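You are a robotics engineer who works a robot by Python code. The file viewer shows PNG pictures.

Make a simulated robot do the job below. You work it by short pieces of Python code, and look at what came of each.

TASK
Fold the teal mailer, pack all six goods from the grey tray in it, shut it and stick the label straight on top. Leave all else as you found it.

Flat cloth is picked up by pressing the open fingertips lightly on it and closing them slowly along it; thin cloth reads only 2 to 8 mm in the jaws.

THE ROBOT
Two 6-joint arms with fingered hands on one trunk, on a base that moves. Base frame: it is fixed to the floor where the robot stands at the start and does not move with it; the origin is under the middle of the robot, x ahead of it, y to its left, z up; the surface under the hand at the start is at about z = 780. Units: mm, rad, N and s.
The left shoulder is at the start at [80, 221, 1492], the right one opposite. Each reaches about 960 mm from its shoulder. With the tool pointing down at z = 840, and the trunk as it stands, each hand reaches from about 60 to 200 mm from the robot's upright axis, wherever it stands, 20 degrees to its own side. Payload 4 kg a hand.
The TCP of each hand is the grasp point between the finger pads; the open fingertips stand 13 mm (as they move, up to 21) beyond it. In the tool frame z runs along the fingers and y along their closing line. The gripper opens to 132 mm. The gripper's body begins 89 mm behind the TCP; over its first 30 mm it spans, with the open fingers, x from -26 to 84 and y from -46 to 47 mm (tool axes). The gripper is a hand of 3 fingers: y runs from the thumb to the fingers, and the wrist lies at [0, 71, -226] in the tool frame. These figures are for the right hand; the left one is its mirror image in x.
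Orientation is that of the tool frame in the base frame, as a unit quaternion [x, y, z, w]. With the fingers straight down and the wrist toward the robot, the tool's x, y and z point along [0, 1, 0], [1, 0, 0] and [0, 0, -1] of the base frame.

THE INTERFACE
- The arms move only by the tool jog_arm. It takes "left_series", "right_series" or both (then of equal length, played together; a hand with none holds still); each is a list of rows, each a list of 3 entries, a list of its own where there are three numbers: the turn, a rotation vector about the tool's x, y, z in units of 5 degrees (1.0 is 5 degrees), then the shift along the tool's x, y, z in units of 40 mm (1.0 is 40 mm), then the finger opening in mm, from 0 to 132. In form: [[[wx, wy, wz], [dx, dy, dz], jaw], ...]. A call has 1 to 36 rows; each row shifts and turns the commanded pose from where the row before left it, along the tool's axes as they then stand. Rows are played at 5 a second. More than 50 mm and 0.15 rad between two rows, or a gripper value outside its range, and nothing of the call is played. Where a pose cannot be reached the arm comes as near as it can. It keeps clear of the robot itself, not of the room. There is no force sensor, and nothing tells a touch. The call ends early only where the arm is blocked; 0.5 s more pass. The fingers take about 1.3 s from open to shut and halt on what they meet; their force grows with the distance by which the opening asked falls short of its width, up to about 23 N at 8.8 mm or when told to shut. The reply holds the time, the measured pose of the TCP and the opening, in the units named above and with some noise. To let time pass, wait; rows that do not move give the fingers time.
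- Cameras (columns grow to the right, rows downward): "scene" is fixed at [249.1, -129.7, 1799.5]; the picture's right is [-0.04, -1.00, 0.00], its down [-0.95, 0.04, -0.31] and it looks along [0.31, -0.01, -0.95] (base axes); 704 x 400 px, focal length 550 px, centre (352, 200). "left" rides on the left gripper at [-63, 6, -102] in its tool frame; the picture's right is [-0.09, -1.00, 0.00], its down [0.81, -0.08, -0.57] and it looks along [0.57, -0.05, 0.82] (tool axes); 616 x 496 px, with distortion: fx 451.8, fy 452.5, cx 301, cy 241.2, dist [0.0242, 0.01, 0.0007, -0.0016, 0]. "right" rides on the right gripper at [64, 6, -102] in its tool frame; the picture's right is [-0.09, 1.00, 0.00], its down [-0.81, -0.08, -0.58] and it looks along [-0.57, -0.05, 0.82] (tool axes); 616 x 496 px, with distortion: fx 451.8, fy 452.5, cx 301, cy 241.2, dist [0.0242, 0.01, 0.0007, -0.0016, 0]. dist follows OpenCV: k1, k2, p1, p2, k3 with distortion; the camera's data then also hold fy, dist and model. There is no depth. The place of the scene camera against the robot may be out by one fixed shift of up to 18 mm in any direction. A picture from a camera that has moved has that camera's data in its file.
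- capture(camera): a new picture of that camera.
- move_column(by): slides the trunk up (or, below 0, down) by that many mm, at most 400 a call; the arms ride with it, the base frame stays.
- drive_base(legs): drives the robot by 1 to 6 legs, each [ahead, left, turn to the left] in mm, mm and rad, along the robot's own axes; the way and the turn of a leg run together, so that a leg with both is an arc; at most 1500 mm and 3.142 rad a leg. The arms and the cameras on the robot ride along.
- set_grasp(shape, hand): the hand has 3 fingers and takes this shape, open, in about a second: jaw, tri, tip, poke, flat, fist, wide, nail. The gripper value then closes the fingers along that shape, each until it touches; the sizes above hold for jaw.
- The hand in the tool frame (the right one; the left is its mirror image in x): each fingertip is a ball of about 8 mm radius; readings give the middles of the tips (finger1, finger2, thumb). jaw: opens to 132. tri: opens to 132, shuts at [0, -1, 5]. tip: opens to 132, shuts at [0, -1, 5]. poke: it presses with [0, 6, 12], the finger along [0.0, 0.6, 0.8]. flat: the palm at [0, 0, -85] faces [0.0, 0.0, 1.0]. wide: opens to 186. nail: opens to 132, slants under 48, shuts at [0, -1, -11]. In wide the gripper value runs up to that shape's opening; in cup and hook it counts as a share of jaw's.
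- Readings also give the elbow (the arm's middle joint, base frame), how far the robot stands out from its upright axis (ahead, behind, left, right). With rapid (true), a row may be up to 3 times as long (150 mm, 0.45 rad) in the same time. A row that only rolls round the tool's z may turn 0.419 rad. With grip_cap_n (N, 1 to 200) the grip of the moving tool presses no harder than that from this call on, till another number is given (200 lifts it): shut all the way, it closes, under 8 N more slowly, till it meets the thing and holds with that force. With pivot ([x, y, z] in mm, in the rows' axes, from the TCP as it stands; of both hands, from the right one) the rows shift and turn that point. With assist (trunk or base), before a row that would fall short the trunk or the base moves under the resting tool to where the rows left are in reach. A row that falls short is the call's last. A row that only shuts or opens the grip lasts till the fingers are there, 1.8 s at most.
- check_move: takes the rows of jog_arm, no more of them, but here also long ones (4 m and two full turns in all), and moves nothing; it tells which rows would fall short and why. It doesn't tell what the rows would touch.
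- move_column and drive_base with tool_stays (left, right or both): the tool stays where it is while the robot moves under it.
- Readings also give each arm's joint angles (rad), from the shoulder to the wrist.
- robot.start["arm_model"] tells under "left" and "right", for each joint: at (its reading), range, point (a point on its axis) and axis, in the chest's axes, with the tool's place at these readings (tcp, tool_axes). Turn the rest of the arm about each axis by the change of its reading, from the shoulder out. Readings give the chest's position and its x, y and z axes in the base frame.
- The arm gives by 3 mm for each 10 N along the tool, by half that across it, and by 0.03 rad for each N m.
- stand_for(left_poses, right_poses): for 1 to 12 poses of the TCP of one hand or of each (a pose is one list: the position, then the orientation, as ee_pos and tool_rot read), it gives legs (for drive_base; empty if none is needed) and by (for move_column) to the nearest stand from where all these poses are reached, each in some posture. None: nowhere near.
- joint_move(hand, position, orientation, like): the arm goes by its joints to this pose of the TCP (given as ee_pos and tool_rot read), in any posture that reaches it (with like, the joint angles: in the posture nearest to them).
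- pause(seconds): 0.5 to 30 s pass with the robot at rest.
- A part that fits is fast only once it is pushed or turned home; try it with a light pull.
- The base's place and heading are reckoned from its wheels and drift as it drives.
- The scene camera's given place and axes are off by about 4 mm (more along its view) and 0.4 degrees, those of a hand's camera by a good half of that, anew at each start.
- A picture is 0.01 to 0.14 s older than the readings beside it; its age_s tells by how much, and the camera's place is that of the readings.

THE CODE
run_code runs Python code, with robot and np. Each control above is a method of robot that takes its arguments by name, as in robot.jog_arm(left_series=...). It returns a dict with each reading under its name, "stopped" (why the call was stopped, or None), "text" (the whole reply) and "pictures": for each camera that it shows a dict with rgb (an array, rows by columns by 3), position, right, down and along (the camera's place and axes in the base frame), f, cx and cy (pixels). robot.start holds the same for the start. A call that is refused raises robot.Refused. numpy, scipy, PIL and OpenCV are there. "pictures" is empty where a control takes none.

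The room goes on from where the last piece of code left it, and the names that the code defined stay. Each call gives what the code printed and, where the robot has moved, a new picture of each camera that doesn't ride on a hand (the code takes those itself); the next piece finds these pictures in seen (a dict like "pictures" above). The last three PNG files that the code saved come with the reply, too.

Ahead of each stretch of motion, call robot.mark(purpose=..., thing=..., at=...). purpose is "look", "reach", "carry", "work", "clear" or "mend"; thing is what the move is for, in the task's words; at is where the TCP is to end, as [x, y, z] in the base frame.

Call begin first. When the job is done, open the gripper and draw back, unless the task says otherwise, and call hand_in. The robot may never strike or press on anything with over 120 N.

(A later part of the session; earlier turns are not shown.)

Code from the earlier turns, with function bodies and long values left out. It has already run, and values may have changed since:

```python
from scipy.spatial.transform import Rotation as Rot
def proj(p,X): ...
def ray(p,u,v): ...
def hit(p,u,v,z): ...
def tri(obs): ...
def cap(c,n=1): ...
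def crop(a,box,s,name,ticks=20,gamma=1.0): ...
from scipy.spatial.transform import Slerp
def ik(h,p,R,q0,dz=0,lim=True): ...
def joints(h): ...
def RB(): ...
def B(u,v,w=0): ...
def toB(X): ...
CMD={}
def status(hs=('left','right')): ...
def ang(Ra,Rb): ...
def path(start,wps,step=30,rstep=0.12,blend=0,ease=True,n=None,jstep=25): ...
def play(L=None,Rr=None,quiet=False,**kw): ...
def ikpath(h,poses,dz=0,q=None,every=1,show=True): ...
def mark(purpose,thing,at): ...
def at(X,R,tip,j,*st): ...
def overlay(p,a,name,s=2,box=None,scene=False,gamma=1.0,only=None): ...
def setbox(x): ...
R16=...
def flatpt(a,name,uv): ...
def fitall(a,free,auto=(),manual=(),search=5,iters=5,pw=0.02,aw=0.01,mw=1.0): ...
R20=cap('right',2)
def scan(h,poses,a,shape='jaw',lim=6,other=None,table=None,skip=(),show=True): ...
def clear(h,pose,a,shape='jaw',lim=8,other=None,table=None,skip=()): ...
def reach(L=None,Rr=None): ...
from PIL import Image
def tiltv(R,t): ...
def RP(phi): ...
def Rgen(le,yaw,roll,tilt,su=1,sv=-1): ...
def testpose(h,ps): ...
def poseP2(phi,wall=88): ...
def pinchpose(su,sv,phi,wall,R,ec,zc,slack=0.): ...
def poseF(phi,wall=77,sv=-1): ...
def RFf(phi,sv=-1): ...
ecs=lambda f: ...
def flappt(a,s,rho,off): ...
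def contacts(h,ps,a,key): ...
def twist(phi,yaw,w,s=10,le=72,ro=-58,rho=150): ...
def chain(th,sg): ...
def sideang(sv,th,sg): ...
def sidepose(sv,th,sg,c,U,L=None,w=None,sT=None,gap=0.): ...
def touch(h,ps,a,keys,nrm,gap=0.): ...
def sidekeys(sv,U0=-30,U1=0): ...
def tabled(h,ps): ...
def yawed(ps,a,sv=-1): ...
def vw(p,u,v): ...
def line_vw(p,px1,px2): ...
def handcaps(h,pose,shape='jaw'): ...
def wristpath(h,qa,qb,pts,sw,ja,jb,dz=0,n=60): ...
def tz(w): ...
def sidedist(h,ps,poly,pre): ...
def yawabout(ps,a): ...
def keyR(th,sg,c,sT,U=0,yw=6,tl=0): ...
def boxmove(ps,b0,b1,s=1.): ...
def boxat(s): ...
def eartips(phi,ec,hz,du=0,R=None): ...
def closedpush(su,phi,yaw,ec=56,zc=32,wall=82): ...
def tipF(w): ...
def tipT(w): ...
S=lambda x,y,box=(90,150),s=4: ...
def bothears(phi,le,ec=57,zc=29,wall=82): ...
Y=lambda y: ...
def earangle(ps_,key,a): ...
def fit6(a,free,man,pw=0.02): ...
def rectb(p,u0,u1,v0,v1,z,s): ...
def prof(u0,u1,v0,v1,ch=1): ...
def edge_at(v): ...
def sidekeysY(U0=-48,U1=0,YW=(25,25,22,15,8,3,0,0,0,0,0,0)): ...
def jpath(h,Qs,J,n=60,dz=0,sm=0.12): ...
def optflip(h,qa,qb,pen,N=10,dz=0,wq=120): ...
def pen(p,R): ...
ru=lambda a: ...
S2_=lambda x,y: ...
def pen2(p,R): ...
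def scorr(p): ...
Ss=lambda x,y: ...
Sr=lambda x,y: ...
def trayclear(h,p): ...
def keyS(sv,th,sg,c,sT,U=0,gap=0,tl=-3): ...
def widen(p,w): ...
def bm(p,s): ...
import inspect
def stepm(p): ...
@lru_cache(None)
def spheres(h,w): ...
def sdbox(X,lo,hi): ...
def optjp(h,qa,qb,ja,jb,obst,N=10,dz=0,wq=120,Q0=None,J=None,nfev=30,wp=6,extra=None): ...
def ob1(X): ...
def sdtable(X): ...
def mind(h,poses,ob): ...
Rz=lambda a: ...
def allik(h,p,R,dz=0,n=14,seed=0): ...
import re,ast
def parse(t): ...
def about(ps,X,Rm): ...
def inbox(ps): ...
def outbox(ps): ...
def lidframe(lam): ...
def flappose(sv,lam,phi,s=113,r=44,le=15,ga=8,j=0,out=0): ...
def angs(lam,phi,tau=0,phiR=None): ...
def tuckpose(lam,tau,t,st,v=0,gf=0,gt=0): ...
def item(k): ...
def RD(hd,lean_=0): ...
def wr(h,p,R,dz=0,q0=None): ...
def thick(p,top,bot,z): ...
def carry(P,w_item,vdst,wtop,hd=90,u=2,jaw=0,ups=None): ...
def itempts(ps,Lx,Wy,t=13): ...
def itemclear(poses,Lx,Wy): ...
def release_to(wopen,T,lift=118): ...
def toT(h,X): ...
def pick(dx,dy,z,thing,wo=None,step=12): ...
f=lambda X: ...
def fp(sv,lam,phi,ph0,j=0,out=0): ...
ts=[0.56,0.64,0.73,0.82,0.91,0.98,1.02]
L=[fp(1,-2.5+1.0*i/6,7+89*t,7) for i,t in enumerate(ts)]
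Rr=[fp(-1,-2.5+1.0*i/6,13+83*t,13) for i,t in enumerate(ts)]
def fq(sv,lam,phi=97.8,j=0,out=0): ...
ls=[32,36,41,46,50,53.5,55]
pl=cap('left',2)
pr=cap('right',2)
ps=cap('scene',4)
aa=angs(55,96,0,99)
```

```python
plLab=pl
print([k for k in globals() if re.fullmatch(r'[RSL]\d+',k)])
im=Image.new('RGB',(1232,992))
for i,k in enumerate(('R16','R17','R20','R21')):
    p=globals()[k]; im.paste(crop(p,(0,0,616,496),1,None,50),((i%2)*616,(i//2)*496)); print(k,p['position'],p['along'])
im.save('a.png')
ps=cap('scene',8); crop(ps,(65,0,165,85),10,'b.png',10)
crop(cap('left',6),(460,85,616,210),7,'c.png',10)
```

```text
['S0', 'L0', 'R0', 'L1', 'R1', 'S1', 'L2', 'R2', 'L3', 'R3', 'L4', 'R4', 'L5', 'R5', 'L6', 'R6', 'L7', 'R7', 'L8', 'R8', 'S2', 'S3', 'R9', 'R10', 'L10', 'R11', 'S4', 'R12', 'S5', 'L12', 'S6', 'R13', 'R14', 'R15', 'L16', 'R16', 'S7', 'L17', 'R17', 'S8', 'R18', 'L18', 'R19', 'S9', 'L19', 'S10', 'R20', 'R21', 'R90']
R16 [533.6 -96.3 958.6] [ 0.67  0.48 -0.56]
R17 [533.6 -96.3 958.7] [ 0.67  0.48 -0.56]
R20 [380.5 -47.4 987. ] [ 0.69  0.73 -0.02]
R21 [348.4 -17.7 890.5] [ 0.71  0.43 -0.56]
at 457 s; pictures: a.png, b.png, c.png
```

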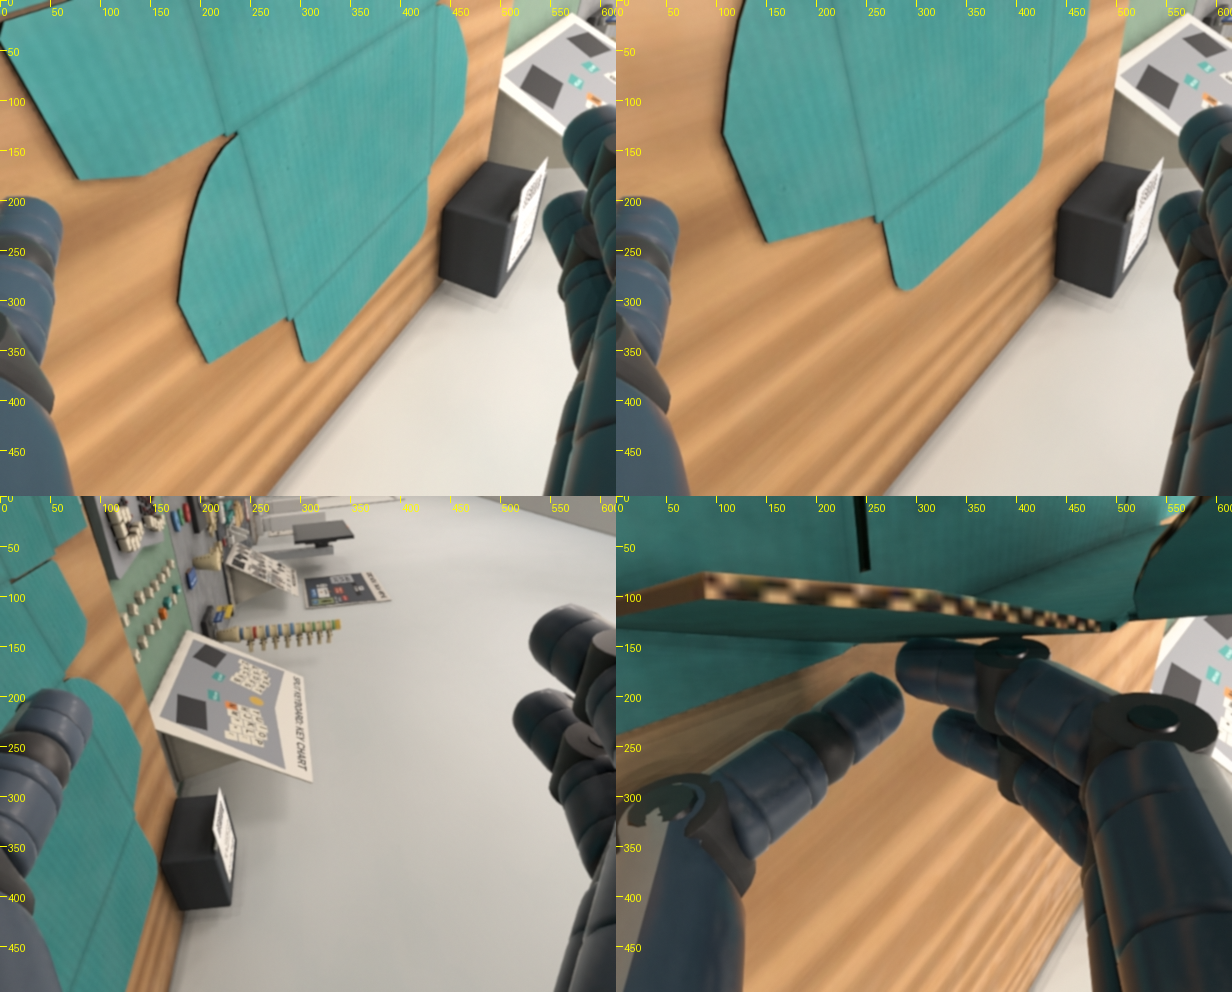

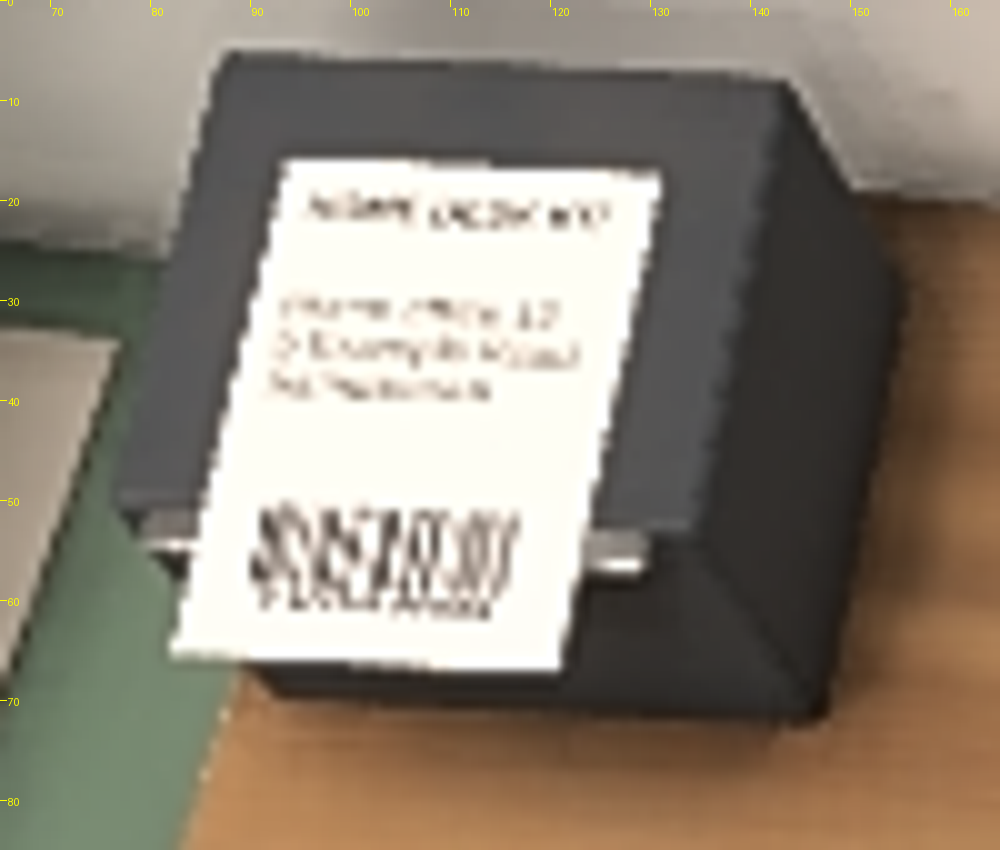

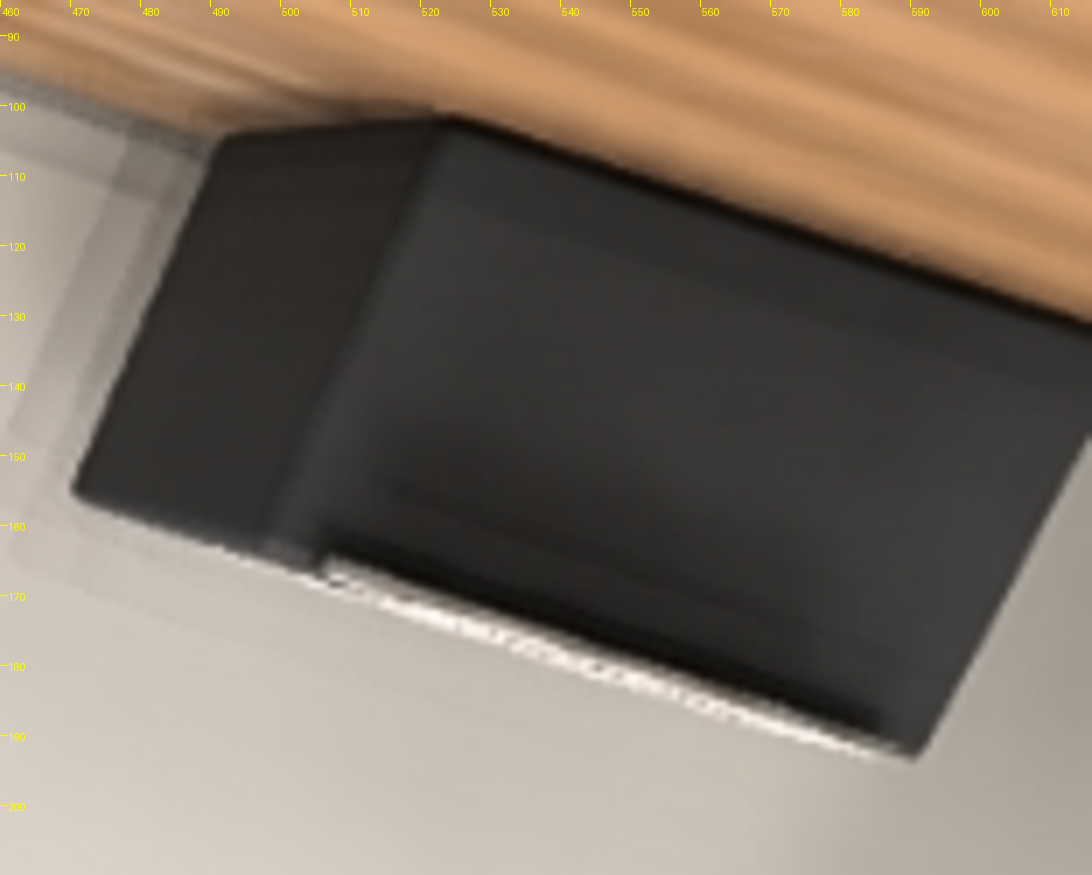

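```python
pc=scorr(ps)
print('top corners',tri([(pc,143.8,8),(plLab,470.5,155)]),tri([(pc,134.3,53),(plLab,498,163)]),tri([(pc,76.3,50),(plLab,591,193)]))
print('foot',tri([(pc,147.5,72),(plLab,522,101.5)]),hit(pc,147.5,72,780),hit(pc,92,69.5,780),hit(pc,155.7,27.5,780))
LC=[(93.2,15.6),(131.2,17.2),(121,67.2),(81.8,65.6)]
print('label',tri([(pc,*LC[3]),(R20,220,292)]),tri([(pc,*LC[3]),(R16,547,157)]))
for z in (858,862):
    P_=np.array([hit(pc,*q,z) for q in LC]); e=[P_[(i+1)%4]-P_[i] for i in range(4)]
    print(z,P_[:,:2].round(1).tolist(),[round(float(np.linalg.norm(a)),1) for a in e],[round(float(np.degrees(np.arctan2(a[1],a[0]))),1) for a in e])
print('bar',hit(pc,129.5,57,858),hit(pc,79,54.5,858))
crop(ps,(395,85,640,175),4.4,'a.png',20)
```

```text
top corners (array([987.32, 259.14, 855.27]), [array([-0.1,  0. ]), array([-0.1, -0.1])]) (array([881.89, 270.26, 855.46]), [array([-0.3,  0. ]), array([-0.5, -0.3])]) (array([893.83, 385.08, 855.1 ]), [array([ 0.1, -0. ]), array([0.1, 0.1])])
foot (array([881.72, 267.83, 785.04]), [array([ 0.3, -0. ]), array([0.5, 0.3])]) [884.82 270.5  780.  ] [895.7 388.1 780. ] [994.49 260.83 780.  ]
label (array([859.02, 370.79, 853.75]), [array([ 0.2, -0.1]), array([-0.1, -0.4])]) (array([857.97, 370.63, 854.78]), [array([-0.,  0.]), array([0. , 0.1])])
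858 [[971.1, 358.7], [964.1, 281.6], [849.2, 292.0], [856.0, 368.9]] [77.4, 115.4, 77.2, 115.6] [-95.2, 174.9, 85.0, -5.1]
862 [[968.0, 356.6], [961.1, 279.8], [846.7, 290.1], [853.4, 366.7]] [77.0, 114.9, 76.9, 115.1] [-95.2, 174.9, 85.0, -5.1]
bar [871.52 277.29 858.  ] [881.31 377.16 858.  ]
at 457 s; pictures: a.png
```

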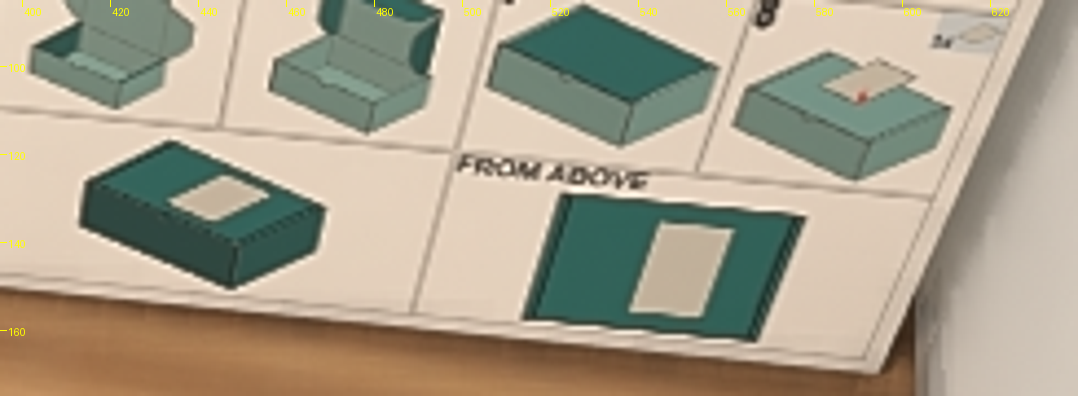

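```python
setbox([471.5,8.3,1.4])
aL=angs(54.5,96,0,89)
c=CMD['right']; zt=c[1][:,2]; vR=RB()[:,1]
o1=[c[0]-4*vR,c[1],26]; o2=[c[0]-8*vR-zt*48+[0,0,4],c[1],26]
def tk(lam,tau,t,st,gf=0,gt=0): return tuckpose(lam,tau,t,st,v=-15,gf=gf,gt=gt)
hv=tk(54.5,0,60,100,22,22); ct=tk(54.5,0,60,100,4,3)
qa,_=ik('right',o2[0],o2[1],joints('right')); qb,e=ik('right',hv[0],hv[1],np.array([-.5,.28,0,1.36,-.04,-1.55,-2.67])); print(qa,qb,e)
H_,es_,ei_=lidframe(54.5); Lsp,Lr=spheres('left',0); LX=CMD['left'][0]+Lsp@CMD['left'][1].T
def ob2(X):
    Xb=toB(X); Y=np.c_[(Xb-H_)@es_,Xb[:,1],(Xb-H_)@ei_]
    dl=(np.linalg.norm(X[:,None]-LX[None],axis=2)-Lr).min(1)
    return np.min([sdtable(X)-25,sdbox(Xb,[-84,-122,0],[82,122,82])-14,sdbox(Y,[0,-104,-2],[229,104,2])-18,sdbox(Y,[0,-113,-2],[150,113,68])-12,dl-30],axis=0)
Qm=[qa]
for ps_ in ([B(-100,-165,150),Slerp([0,1],Rot.from_matrix([o2[1],hv[1]]))(0.2).as_matrix()],[B(-85,-165,215),Slerp([0,1],Rot.from_matrix([o2[1],hv[1]]))(0.55).as_matrix()],[B(-50,-95,235),Slerp([0,1],Rot.from_matrix([o2[1],hv[1]]))(0.85).as_matrix()]):
    Qm.append(ik('right',ps_[0],ps_[1],Qm[-1])[0])
Qm=np.array(Qm+[qb]); print(np.round(Qm,2)); print(np.degrees(ang(o2[1],hv[1])))
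Q0=np.array([[np.interp(s,np.linspace(0,1,5),Qm[:,i]) for i in range(7)] for s in np.linspace(0,1,11)])
src=inspect.getsource(optjp).replace("sg=1 if h=='left' else -1","sg=1"); exec(src)
Q,J=optjp('right',qa,qb,26,hv[2],ob2,Q0=Q0,J=np.interp(np.arange(11),[0,4,10],[26,36,hv[2]]))
Rj,QQ=jpath('right',Q,J,n=60,sm=0.06)
Rr=[[c[0]-1*vR,c[1],14],o1]+path(o1,[o2+[22]]+Rj+[ct+[10]],step=40,rstep=0.135,blend=0.3)
print(len(Rr),[list(map(int,toB(p[0]))) for p in Rr]); scan('right',Rr[2:],aL,lim=14,other=('left',[CMD['left']])); ikpath('right',Rr); print(reach(None,Rr))
```

```text
[-0.83 -0.46  0.    1.49 -1.37 -1.12  0.4 ] [-0.46  0.3   0.    1.38 -0.03 -1.6  -2.71] 1.1916264226002902e-06
[[-0.83 -0.46  0.    1.49 -1.37 -1.12  0.4 ]
 [-0.11 -0.63  0.    1.82 -0.96 -0.32 -0.75]
 [ 0.08 -0.39  0.    2.1   0.14 -1.08 -2.47]
 [-0.25  0.04  0.    1.84  0.01 -1.61 -2.66]
 [-0.46  0.3   0.    1.38 -0.03 -1.6  -2.71]]
123.56704666933028
24 [[-39, -105, 107], [-39, -108, 107], [-48, -111, 111], [-67, -119, 119], [-82, -127, 126], [-80, -139, 132], [-76, -150, 139], [-68, -159, 148], [-57, -164, 157], [-45, -164, 167], [-34, -159, 177], [-24, -153, 185], [-18, -144, 191], [-13, -133, 196], [-11, -120, 198], [-10, -106, 199], [-11, -91, 199], [-13, -75, 198], [-16, -58, 198], [-19, -42, 198], [-23, -25, 199], [-28, -14, 197], [-34, -14, 189], [-37, -15, 185]]
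right near: [(3.5, 21, 'thd', 'lid'), (4.0, 21, 'f1d', 'tuck'), (4.0, 21, 'f2d', 'tuck'), (9.1, 1, 'f2d', 'dR'), (10.7, 0, 'thd', 'dR'), (12.9, 0, 'f1d', 'dR')]
right ik err max 0.0 at 8 min [-0.81 -0.53  0.    1.34 -1.43 -1.6  -2.71] max [-0.21  0.3   0.    1.95 -0.03 -0.89  0.4 ] end [-0.46  0.28  0.    1.36 -0.03 -1.58 -2.7 ]
True
at 457 s; pictures: scene
```

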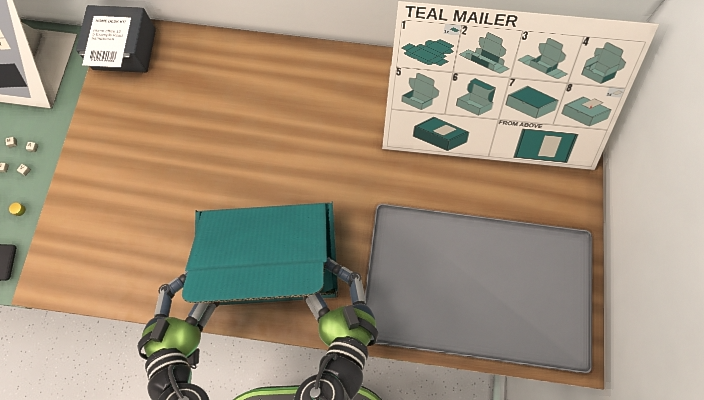

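```python
mark('clear','mailer right dust flap',o2[0])
play(Rr=Rr[:5]); status(['left'])
pl=cap('left',2); pr=cap('right',2); ps=cap('scene',4)
overlay(pl,aL,'a.png',1.4); overlay(pr,aL,'b.png',1.4); overlay(ps,aL,'c.png',3.5,(110,170,420,380),scene=True)
```

```text
right B [ -81.27 -128.65  126.  ] err(B) [ 1.06 -0.98 -0.16] rot err [0.25 0.04 0.06] w 26.8 jaw q [-0.81 -0.48  0.    1.52 -1.36 -1.1   0.36]
   tipsB [[-85.1, -105.2, 117.5], [-75.8, -109.2, 140.3], [-73.0, -148.5, 119.4]]
t 458.9 stopped None chest z 1551.8
left B [-39.94 105.31 110.  ] err(B) [ 0.52 -0.18  2.05] rot err [ 0.03 -0.15  0.07] w 1.9 wide q [-0.74 -0.36  0.    1.37 -1.41 -1.08  0.41]
   tipsB [[-41.1, 97.6, 98.6], [-32.8, 99.0, 120.5], [-35.3, 112.3, 107.0]]
t 458.9 stopped None chest z 1551.8
at 459 s; pictures: scene, a.png, b.png, c.png
```

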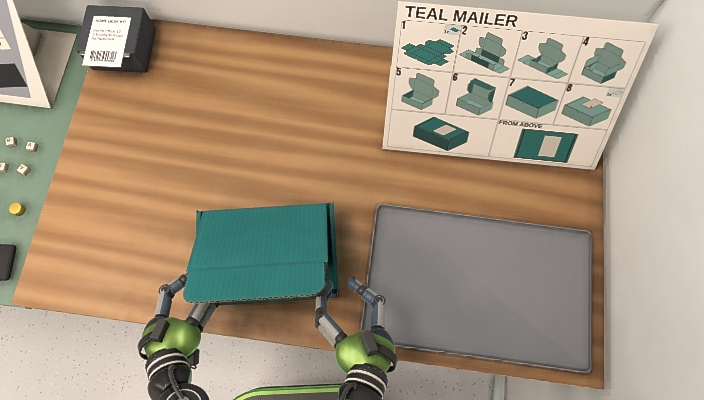

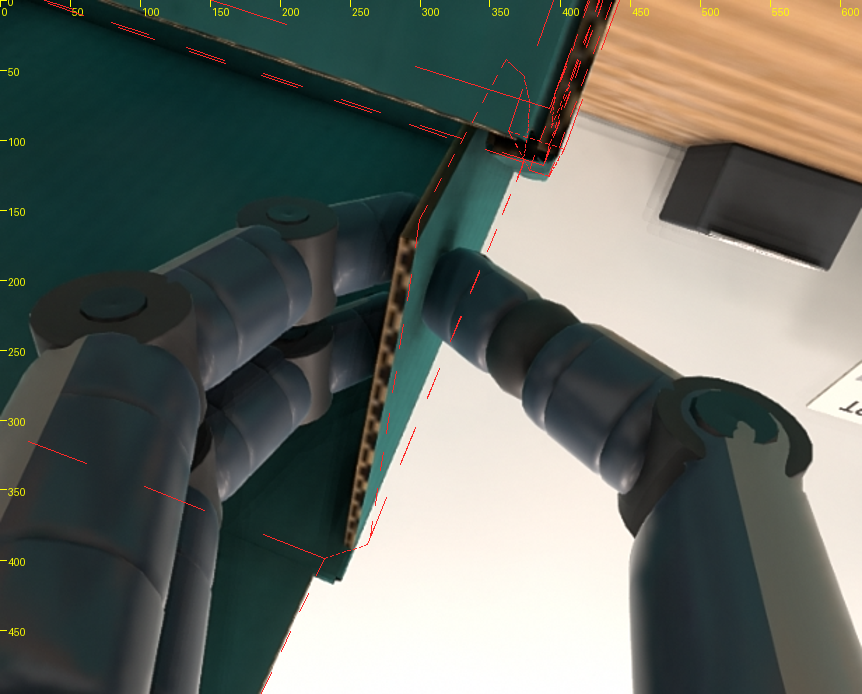

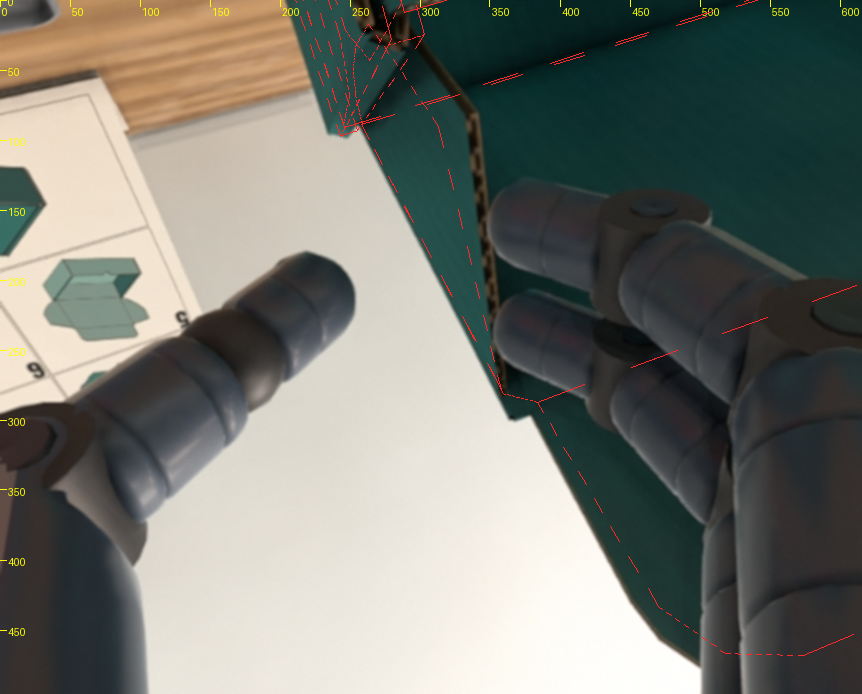

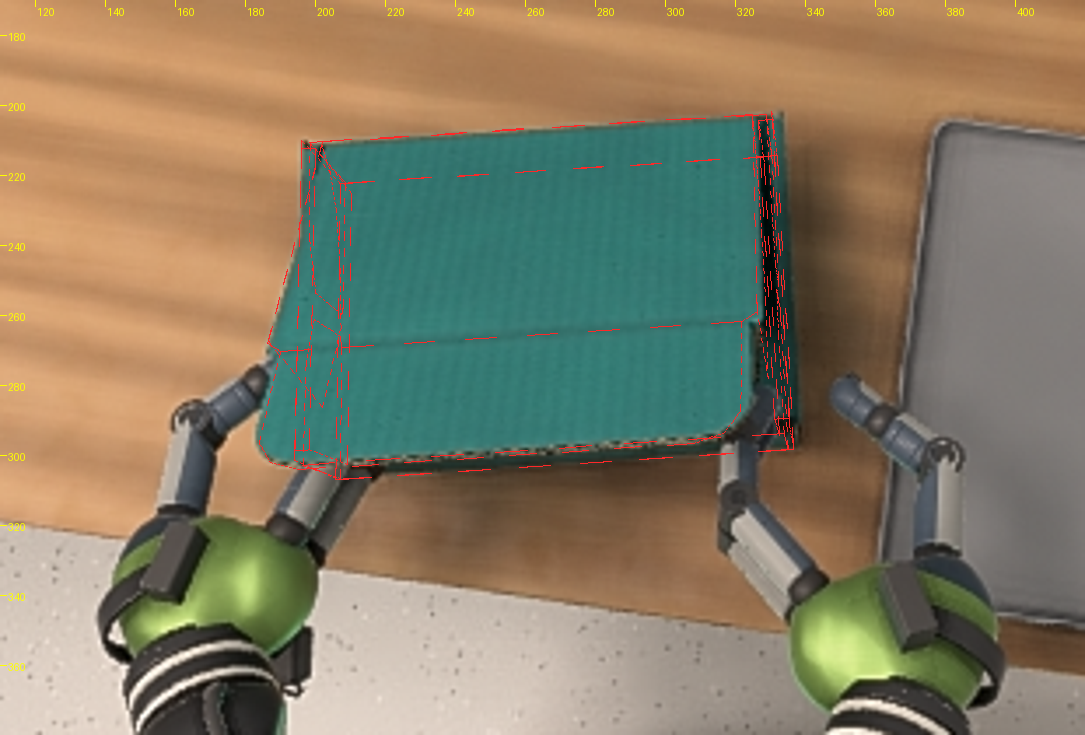

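```python
pr=cap('right',8); crop(pr,(190,0,400,130),5,'a.png',10,gamma=0.5)
print(toB(pr['position']))
for ph in (89,95,100): print(ph,proj(pr,B(*flatpt(angs(54.5,96,0,ph),'dR',(281,-177.5)))+RB()@[0,-2,0]))
crop(cap('scene',8),(305,190,355,310),9,'b.png',10,gamma=0.6)
```

```text
[-198.17 -143.7   102.4 ]
89 [306.96  91.99]
95 [329.06  85.77]
100 [347.22  82.37]
at 459 s; pictures: a.png, b.png
```

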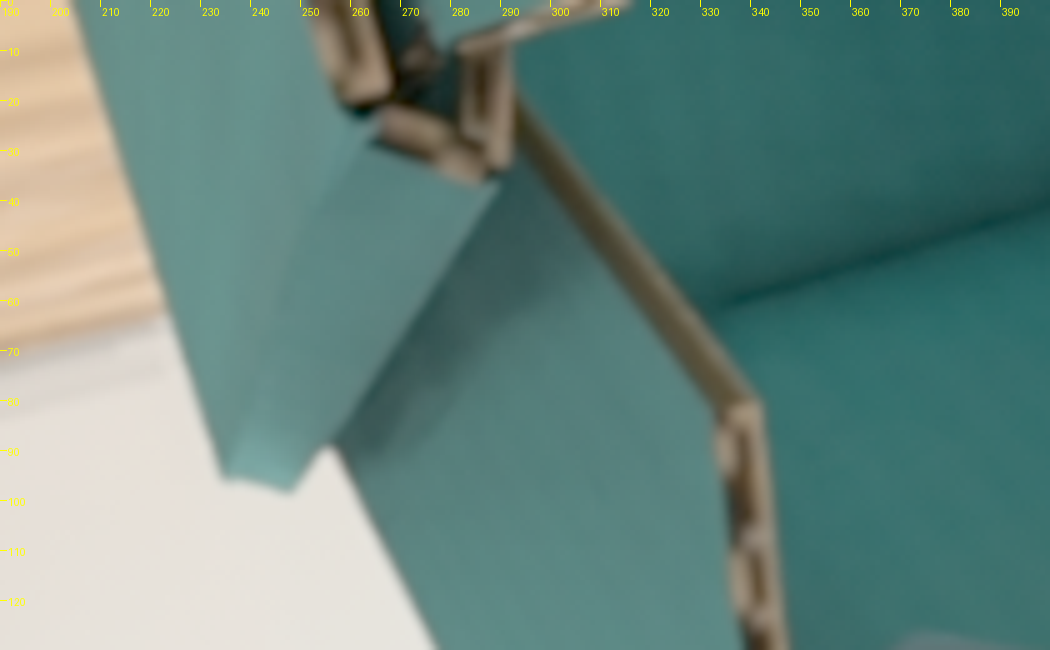

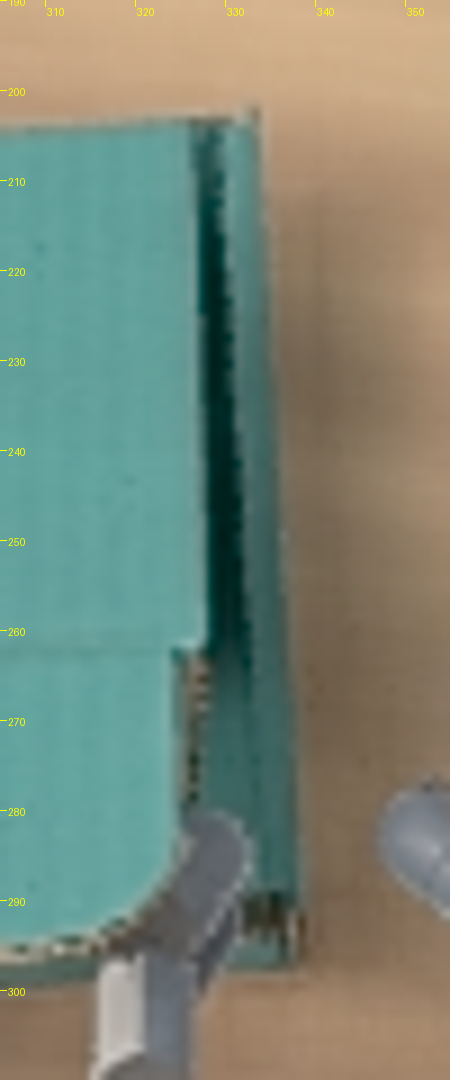

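```python
pl=cap('left',8); crop(pl,(310,0,470,140),6,'a.png',10,gamma=0.5)
crop(pr,(235,0,325,50),12,'b.png',5,gamma=0.5)
# end faces in the plane u=-77
def onu(p,px,u):
    o=toB(p['position']); dr=ray(p,*px)@RB(); return np.round(o+dr*(u-o[0])/dr[0],1)
print('R outer',onu(pr,(262,19),-81),onu(pr,(256,0),-81),'strip',onu(pr,(266,24),-76.5),onu(pr,(288,34),-76.5),'inner',onu(pr,(289,32),-76.5),onu(pr,(287,10),-76.3),'front top',onu(pr,(281,9),-82),onu(pr,(316,1),-82))
```

```text
R outer [ -81.  -123.5   77.5] [ -81.  -123.6   73.2] strip [ -76.5 -122.1   77.9] [ -76.5 -117.5   81.5] inner [ -76.5 -117.1   81.1] [ -76.3 -116.    76.1] front top [ -82.  -118.6   76.8] [ -82.  -109.9   77.3]
at 459 s; pictures: a.png, b.png
```

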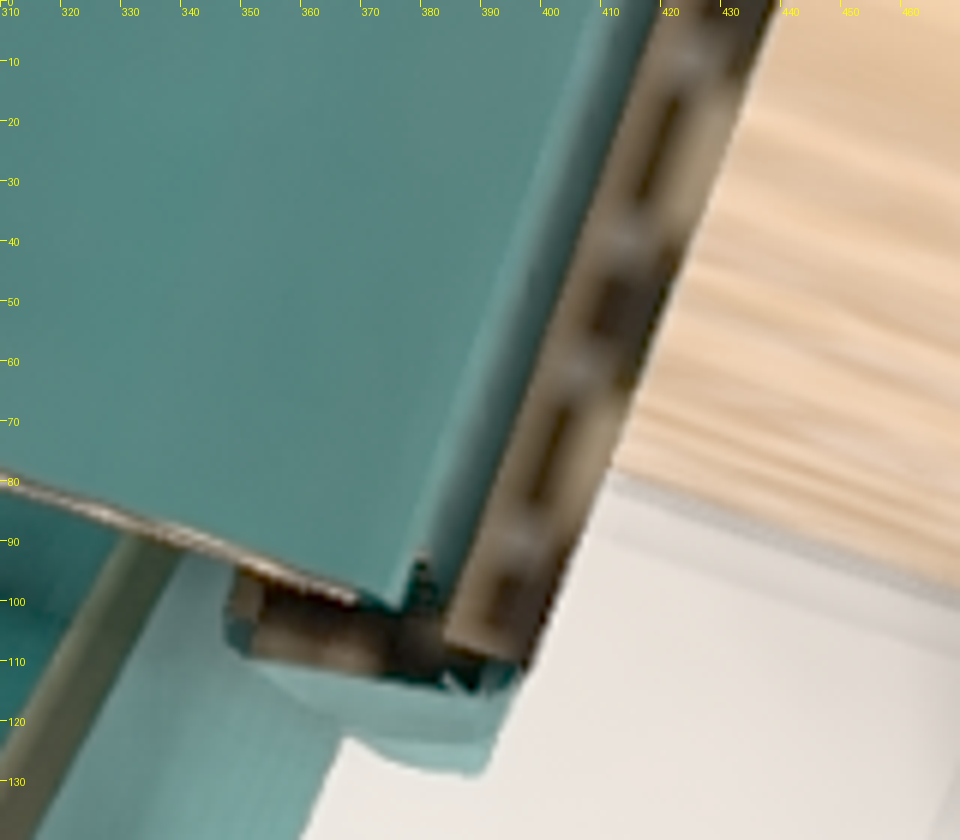

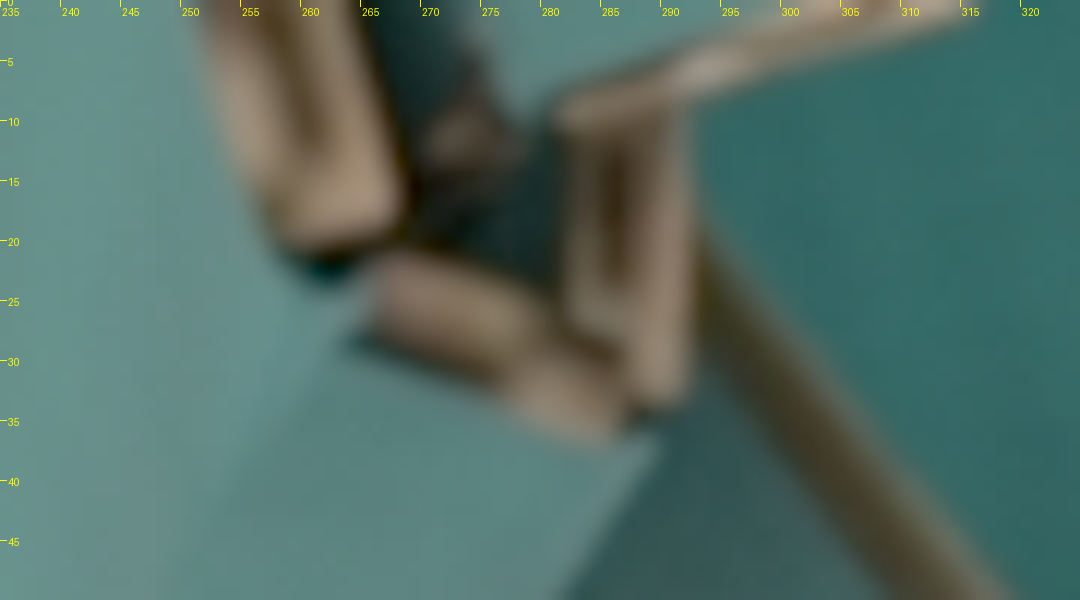

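```python
setbox([470.5,8.9,1.3])
ls=[53.5,50,45,39,33,27,21,15,9,4,0.5,-1]
L=[fq(1,l) for l in ls]; L=[[p[0]+RB()@lidframe(l)[1]*1.0,p[1],0] for p,l in zip(L,ls)]
mark('mend','mailer lid, raise it to lock the right wall again',L[-1][0])
play(L=L,grip_cap_n=10)
pl=cap('left',3); pr=cap('right',3); ps=cap('scene',6)
aa=angs(-1,96,0,32); overlay(pl,aa,'a.png',1.4); overlay(pr,aa,'b.png',1.4); overlay(ps,aa,'c.png',4.2,(150,130,400,340),scene=True,only=['lid','tuck','dR','base'])
```

```text
left B [ 38.03 106.46 197.9 ] err(B) [0.27 1.68 2.33] rot err [ 0.36 -0.16 -0.17] w 0.2 wide q [-0.29  0.02  0.    1.75 -0.46 -1.72 -1.16]
   tipsB [[27.6, 99.7, 194.1], [50.7, 100.1, 197.9], [38.6, 115.0, 191.0]]
t 461.7 stopped None chest z 1552.6
at 462 s; pictures: scene, a.png, b.png, c.png
```

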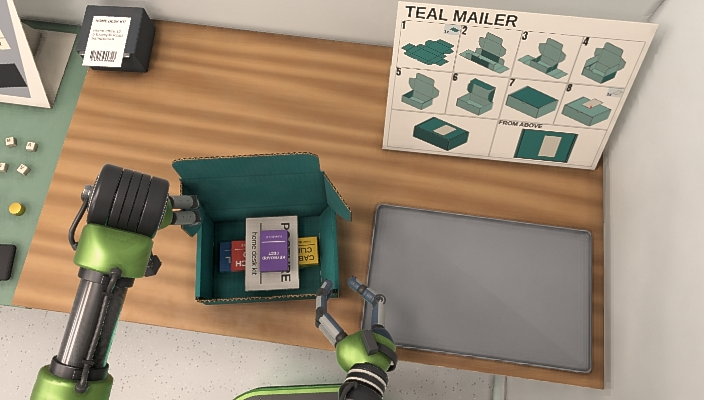

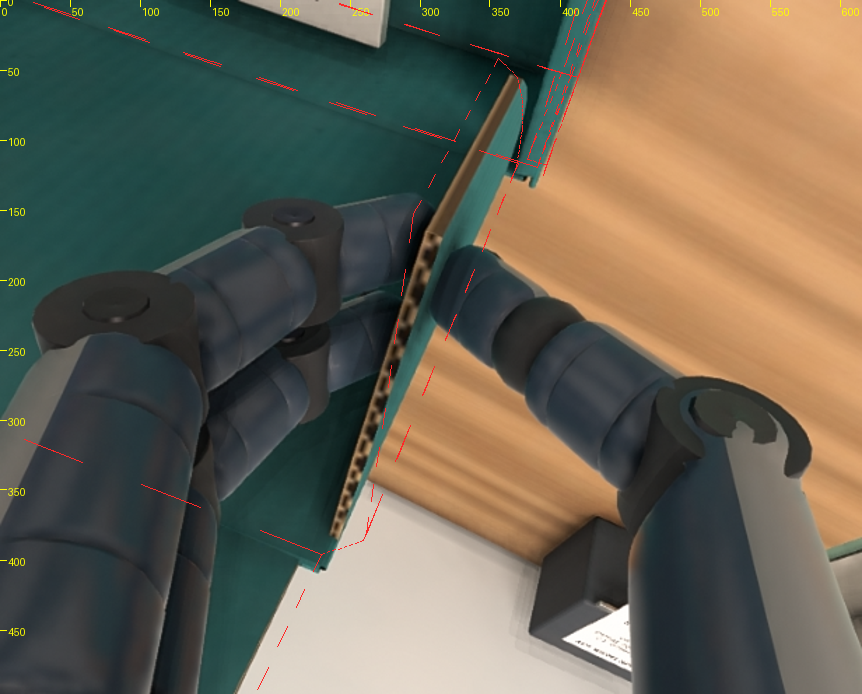

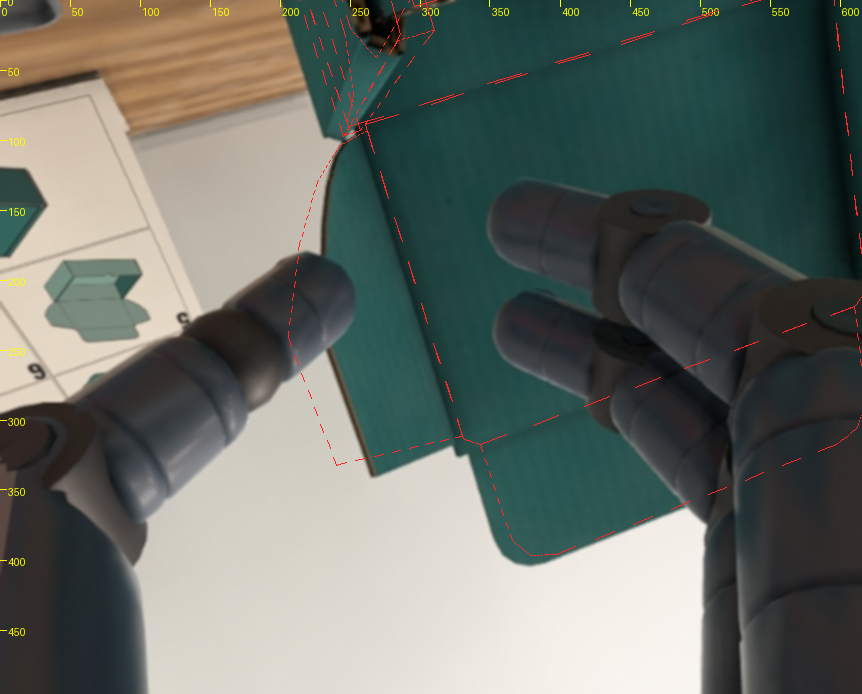

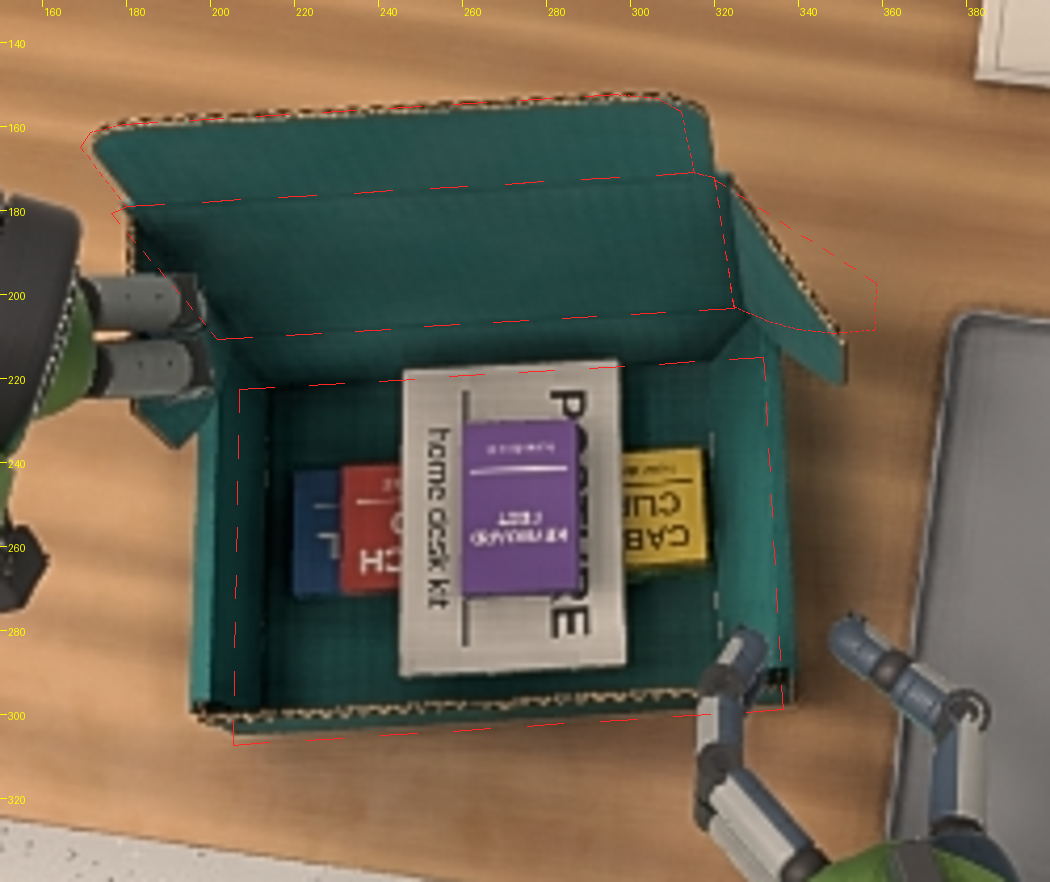

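```python
ps=cap('scene',16); setbox([474.5,3,1.3])
aa=angs(-2.5,88,0,56)
x,a2=fitall(aa,['lid','dR','tuck'],auto=[(ps,True,['lid','tuck','dR'])],search=4,aw=0.1); setbox(x)
overlay(ps,a2,'c.png',4.2,(150,130,400,340),scene=True)
crop(ps,(190,205,240,310),10,'a.png',10,gamma=0.55)
pr=cap('right',8); crop(pr,(205,0,325,110),9,'b.png',10,gamma=0.5)
```

```text
fit [470.3   0.4   1.5] {'lid': 2.2, 'dR': 58.7, 'tuck': -8.8} n 88 rms 1.07 manual []
at 462 s; pictures: c.png, a.png, b.png
```

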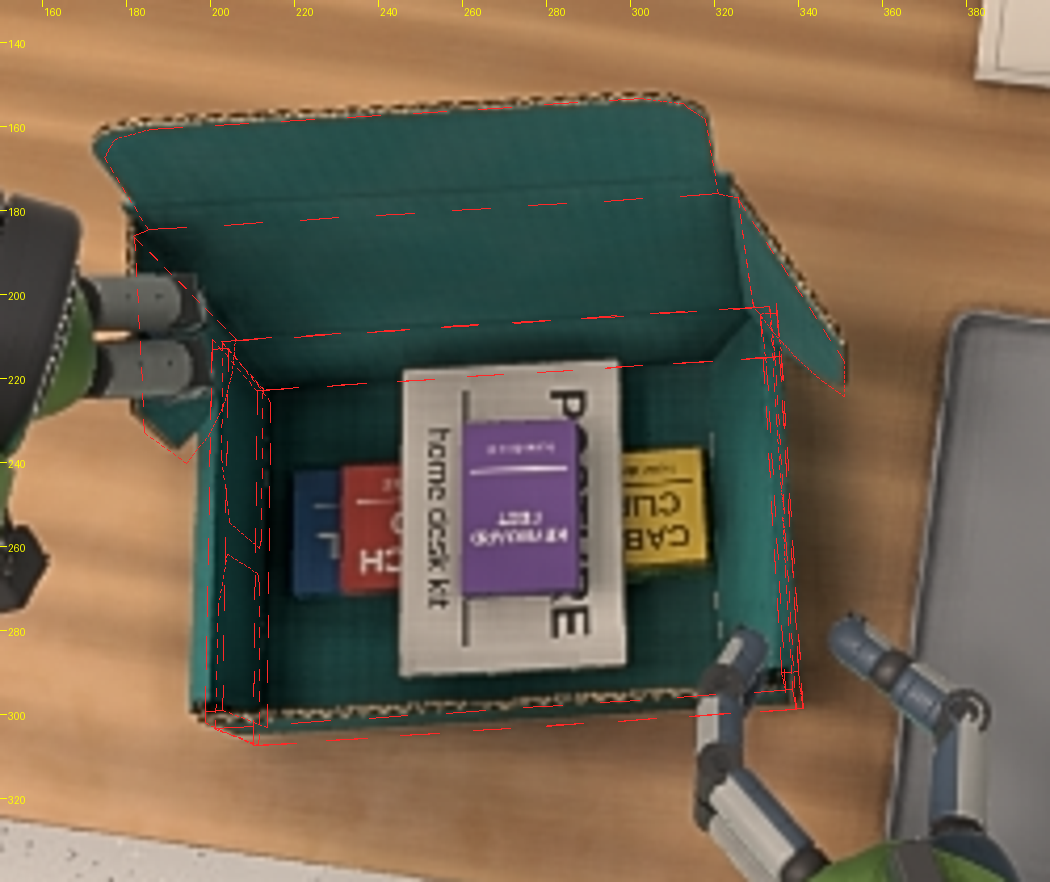

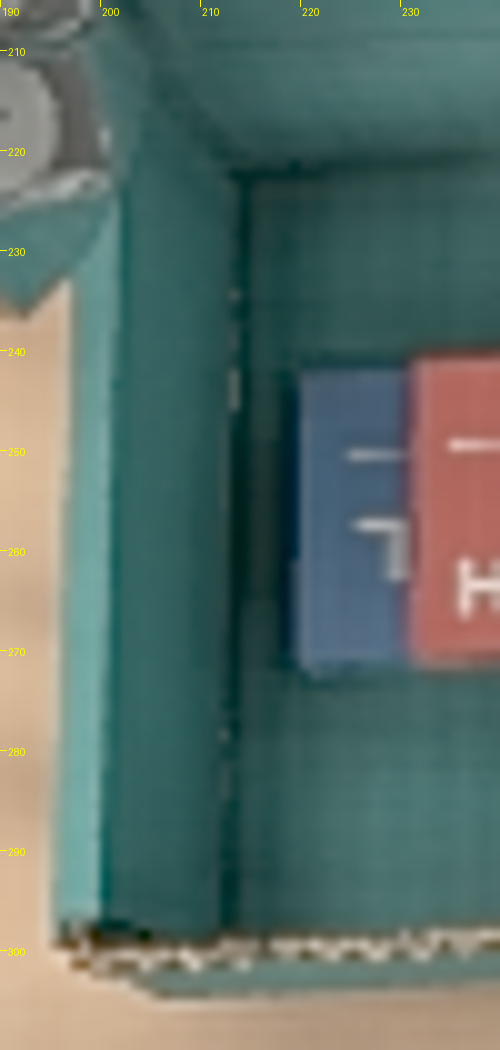

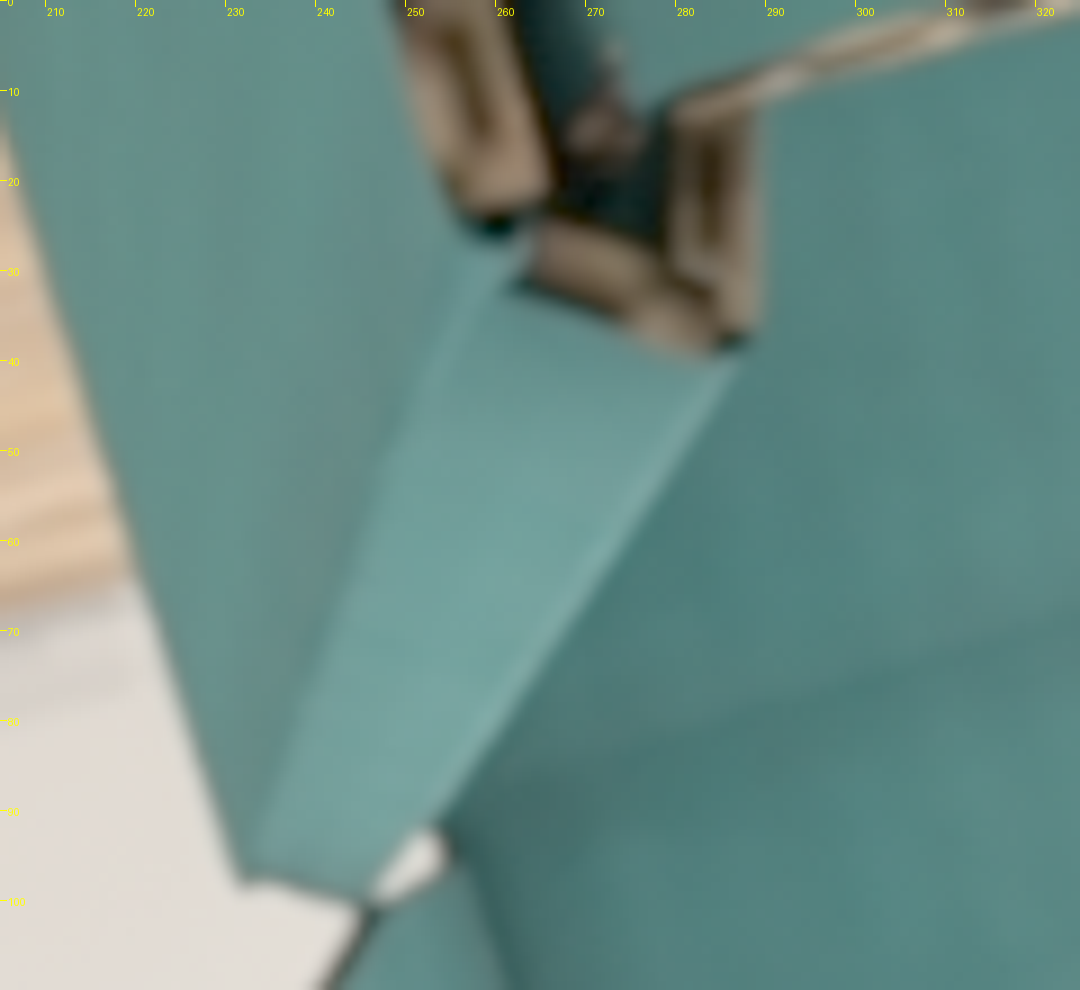

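```python
setbox([472,4.5,1.4]); pc=scorr(ps)
print('RF top',toB(hit(pc,338.7,290,859.5)),'LF top',toB(hit(pc,195.3,299.3,859.5)),'LF foot',toB(hit(pc,206,304.8,780)),'RF foot',toB(hit(pc,339,297.5,780)))
print('R outer',onu(pr,(259,22),-81),onu(pr,(232,97),81),'inner foot',toB(hit(pc,319.5,234,784)),toB(hit(pc,321,280,784)))
print('tuck',tri([(pc,319.3,171),(pr,333,325)]))
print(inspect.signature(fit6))
def pinR(le,j,w=44,v=-116.5,u=-8,yw=0):
    R=ru(le)@RB()@tiltv(np.eye(3),0)@RB().T@tiltv(RB()@RD(90+yw),-3); return at(B(u,v,w-4.5),R,np.array([0,-0.5,4.5]),j)
aa=angs(-2,90,0,57); aa.update(sR=90,rR=53,iR=110)
for le in (22,10,0,-8):
    for j in (34,5):
        p=pinR(le,j,v=-113 if j>10 else -116.5); print(le,j,np.round(RB().T@p[1][:,2],2),clear('right',p,aa if j>10 else dict(aa,rR=80,iR=100),lim=10,other=('left',CMD['left']))[:6],np.round(wr('right',p[0],p[1])[0],2))
```

```text
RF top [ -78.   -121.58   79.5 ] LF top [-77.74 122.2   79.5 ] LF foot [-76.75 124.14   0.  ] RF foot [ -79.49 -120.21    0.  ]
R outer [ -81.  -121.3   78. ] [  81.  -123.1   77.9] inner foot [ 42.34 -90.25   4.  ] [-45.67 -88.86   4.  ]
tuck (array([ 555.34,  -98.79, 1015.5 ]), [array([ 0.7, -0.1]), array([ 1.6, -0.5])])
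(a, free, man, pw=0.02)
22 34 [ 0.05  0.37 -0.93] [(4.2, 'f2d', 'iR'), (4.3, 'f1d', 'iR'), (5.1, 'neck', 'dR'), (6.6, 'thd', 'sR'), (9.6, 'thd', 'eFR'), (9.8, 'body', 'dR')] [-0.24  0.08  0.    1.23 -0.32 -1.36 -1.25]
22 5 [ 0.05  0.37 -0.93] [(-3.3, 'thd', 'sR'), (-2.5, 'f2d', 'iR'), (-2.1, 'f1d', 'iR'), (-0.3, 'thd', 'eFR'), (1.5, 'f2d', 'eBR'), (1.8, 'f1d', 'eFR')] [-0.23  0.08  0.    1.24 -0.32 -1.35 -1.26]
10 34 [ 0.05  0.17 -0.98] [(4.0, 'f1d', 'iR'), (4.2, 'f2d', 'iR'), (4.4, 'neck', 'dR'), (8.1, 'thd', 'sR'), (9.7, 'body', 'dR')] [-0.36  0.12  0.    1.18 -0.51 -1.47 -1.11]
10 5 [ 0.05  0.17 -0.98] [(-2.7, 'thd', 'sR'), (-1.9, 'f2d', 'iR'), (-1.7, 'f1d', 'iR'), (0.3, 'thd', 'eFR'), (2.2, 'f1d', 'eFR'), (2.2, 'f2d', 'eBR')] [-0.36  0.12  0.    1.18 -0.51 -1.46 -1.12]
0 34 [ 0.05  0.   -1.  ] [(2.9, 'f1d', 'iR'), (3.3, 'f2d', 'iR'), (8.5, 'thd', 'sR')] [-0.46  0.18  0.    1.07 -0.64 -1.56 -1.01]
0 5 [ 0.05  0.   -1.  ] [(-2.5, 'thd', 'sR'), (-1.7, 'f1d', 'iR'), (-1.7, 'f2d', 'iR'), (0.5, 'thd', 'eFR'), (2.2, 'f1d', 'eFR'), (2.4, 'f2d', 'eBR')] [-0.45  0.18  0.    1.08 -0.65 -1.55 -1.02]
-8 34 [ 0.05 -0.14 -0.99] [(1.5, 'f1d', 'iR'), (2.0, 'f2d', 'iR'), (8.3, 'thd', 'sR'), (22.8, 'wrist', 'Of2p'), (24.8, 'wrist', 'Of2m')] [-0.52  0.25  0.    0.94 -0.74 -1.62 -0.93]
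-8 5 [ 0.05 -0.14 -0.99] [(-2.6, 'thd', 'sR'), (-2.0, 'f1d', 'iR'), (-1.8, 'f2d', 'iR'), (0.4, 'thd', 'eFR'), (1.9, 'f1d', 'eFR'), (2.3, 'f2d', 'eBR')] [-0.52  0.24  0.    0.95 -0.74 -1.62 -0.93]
at 462 s; pictures: none, as the robot has not moved
```

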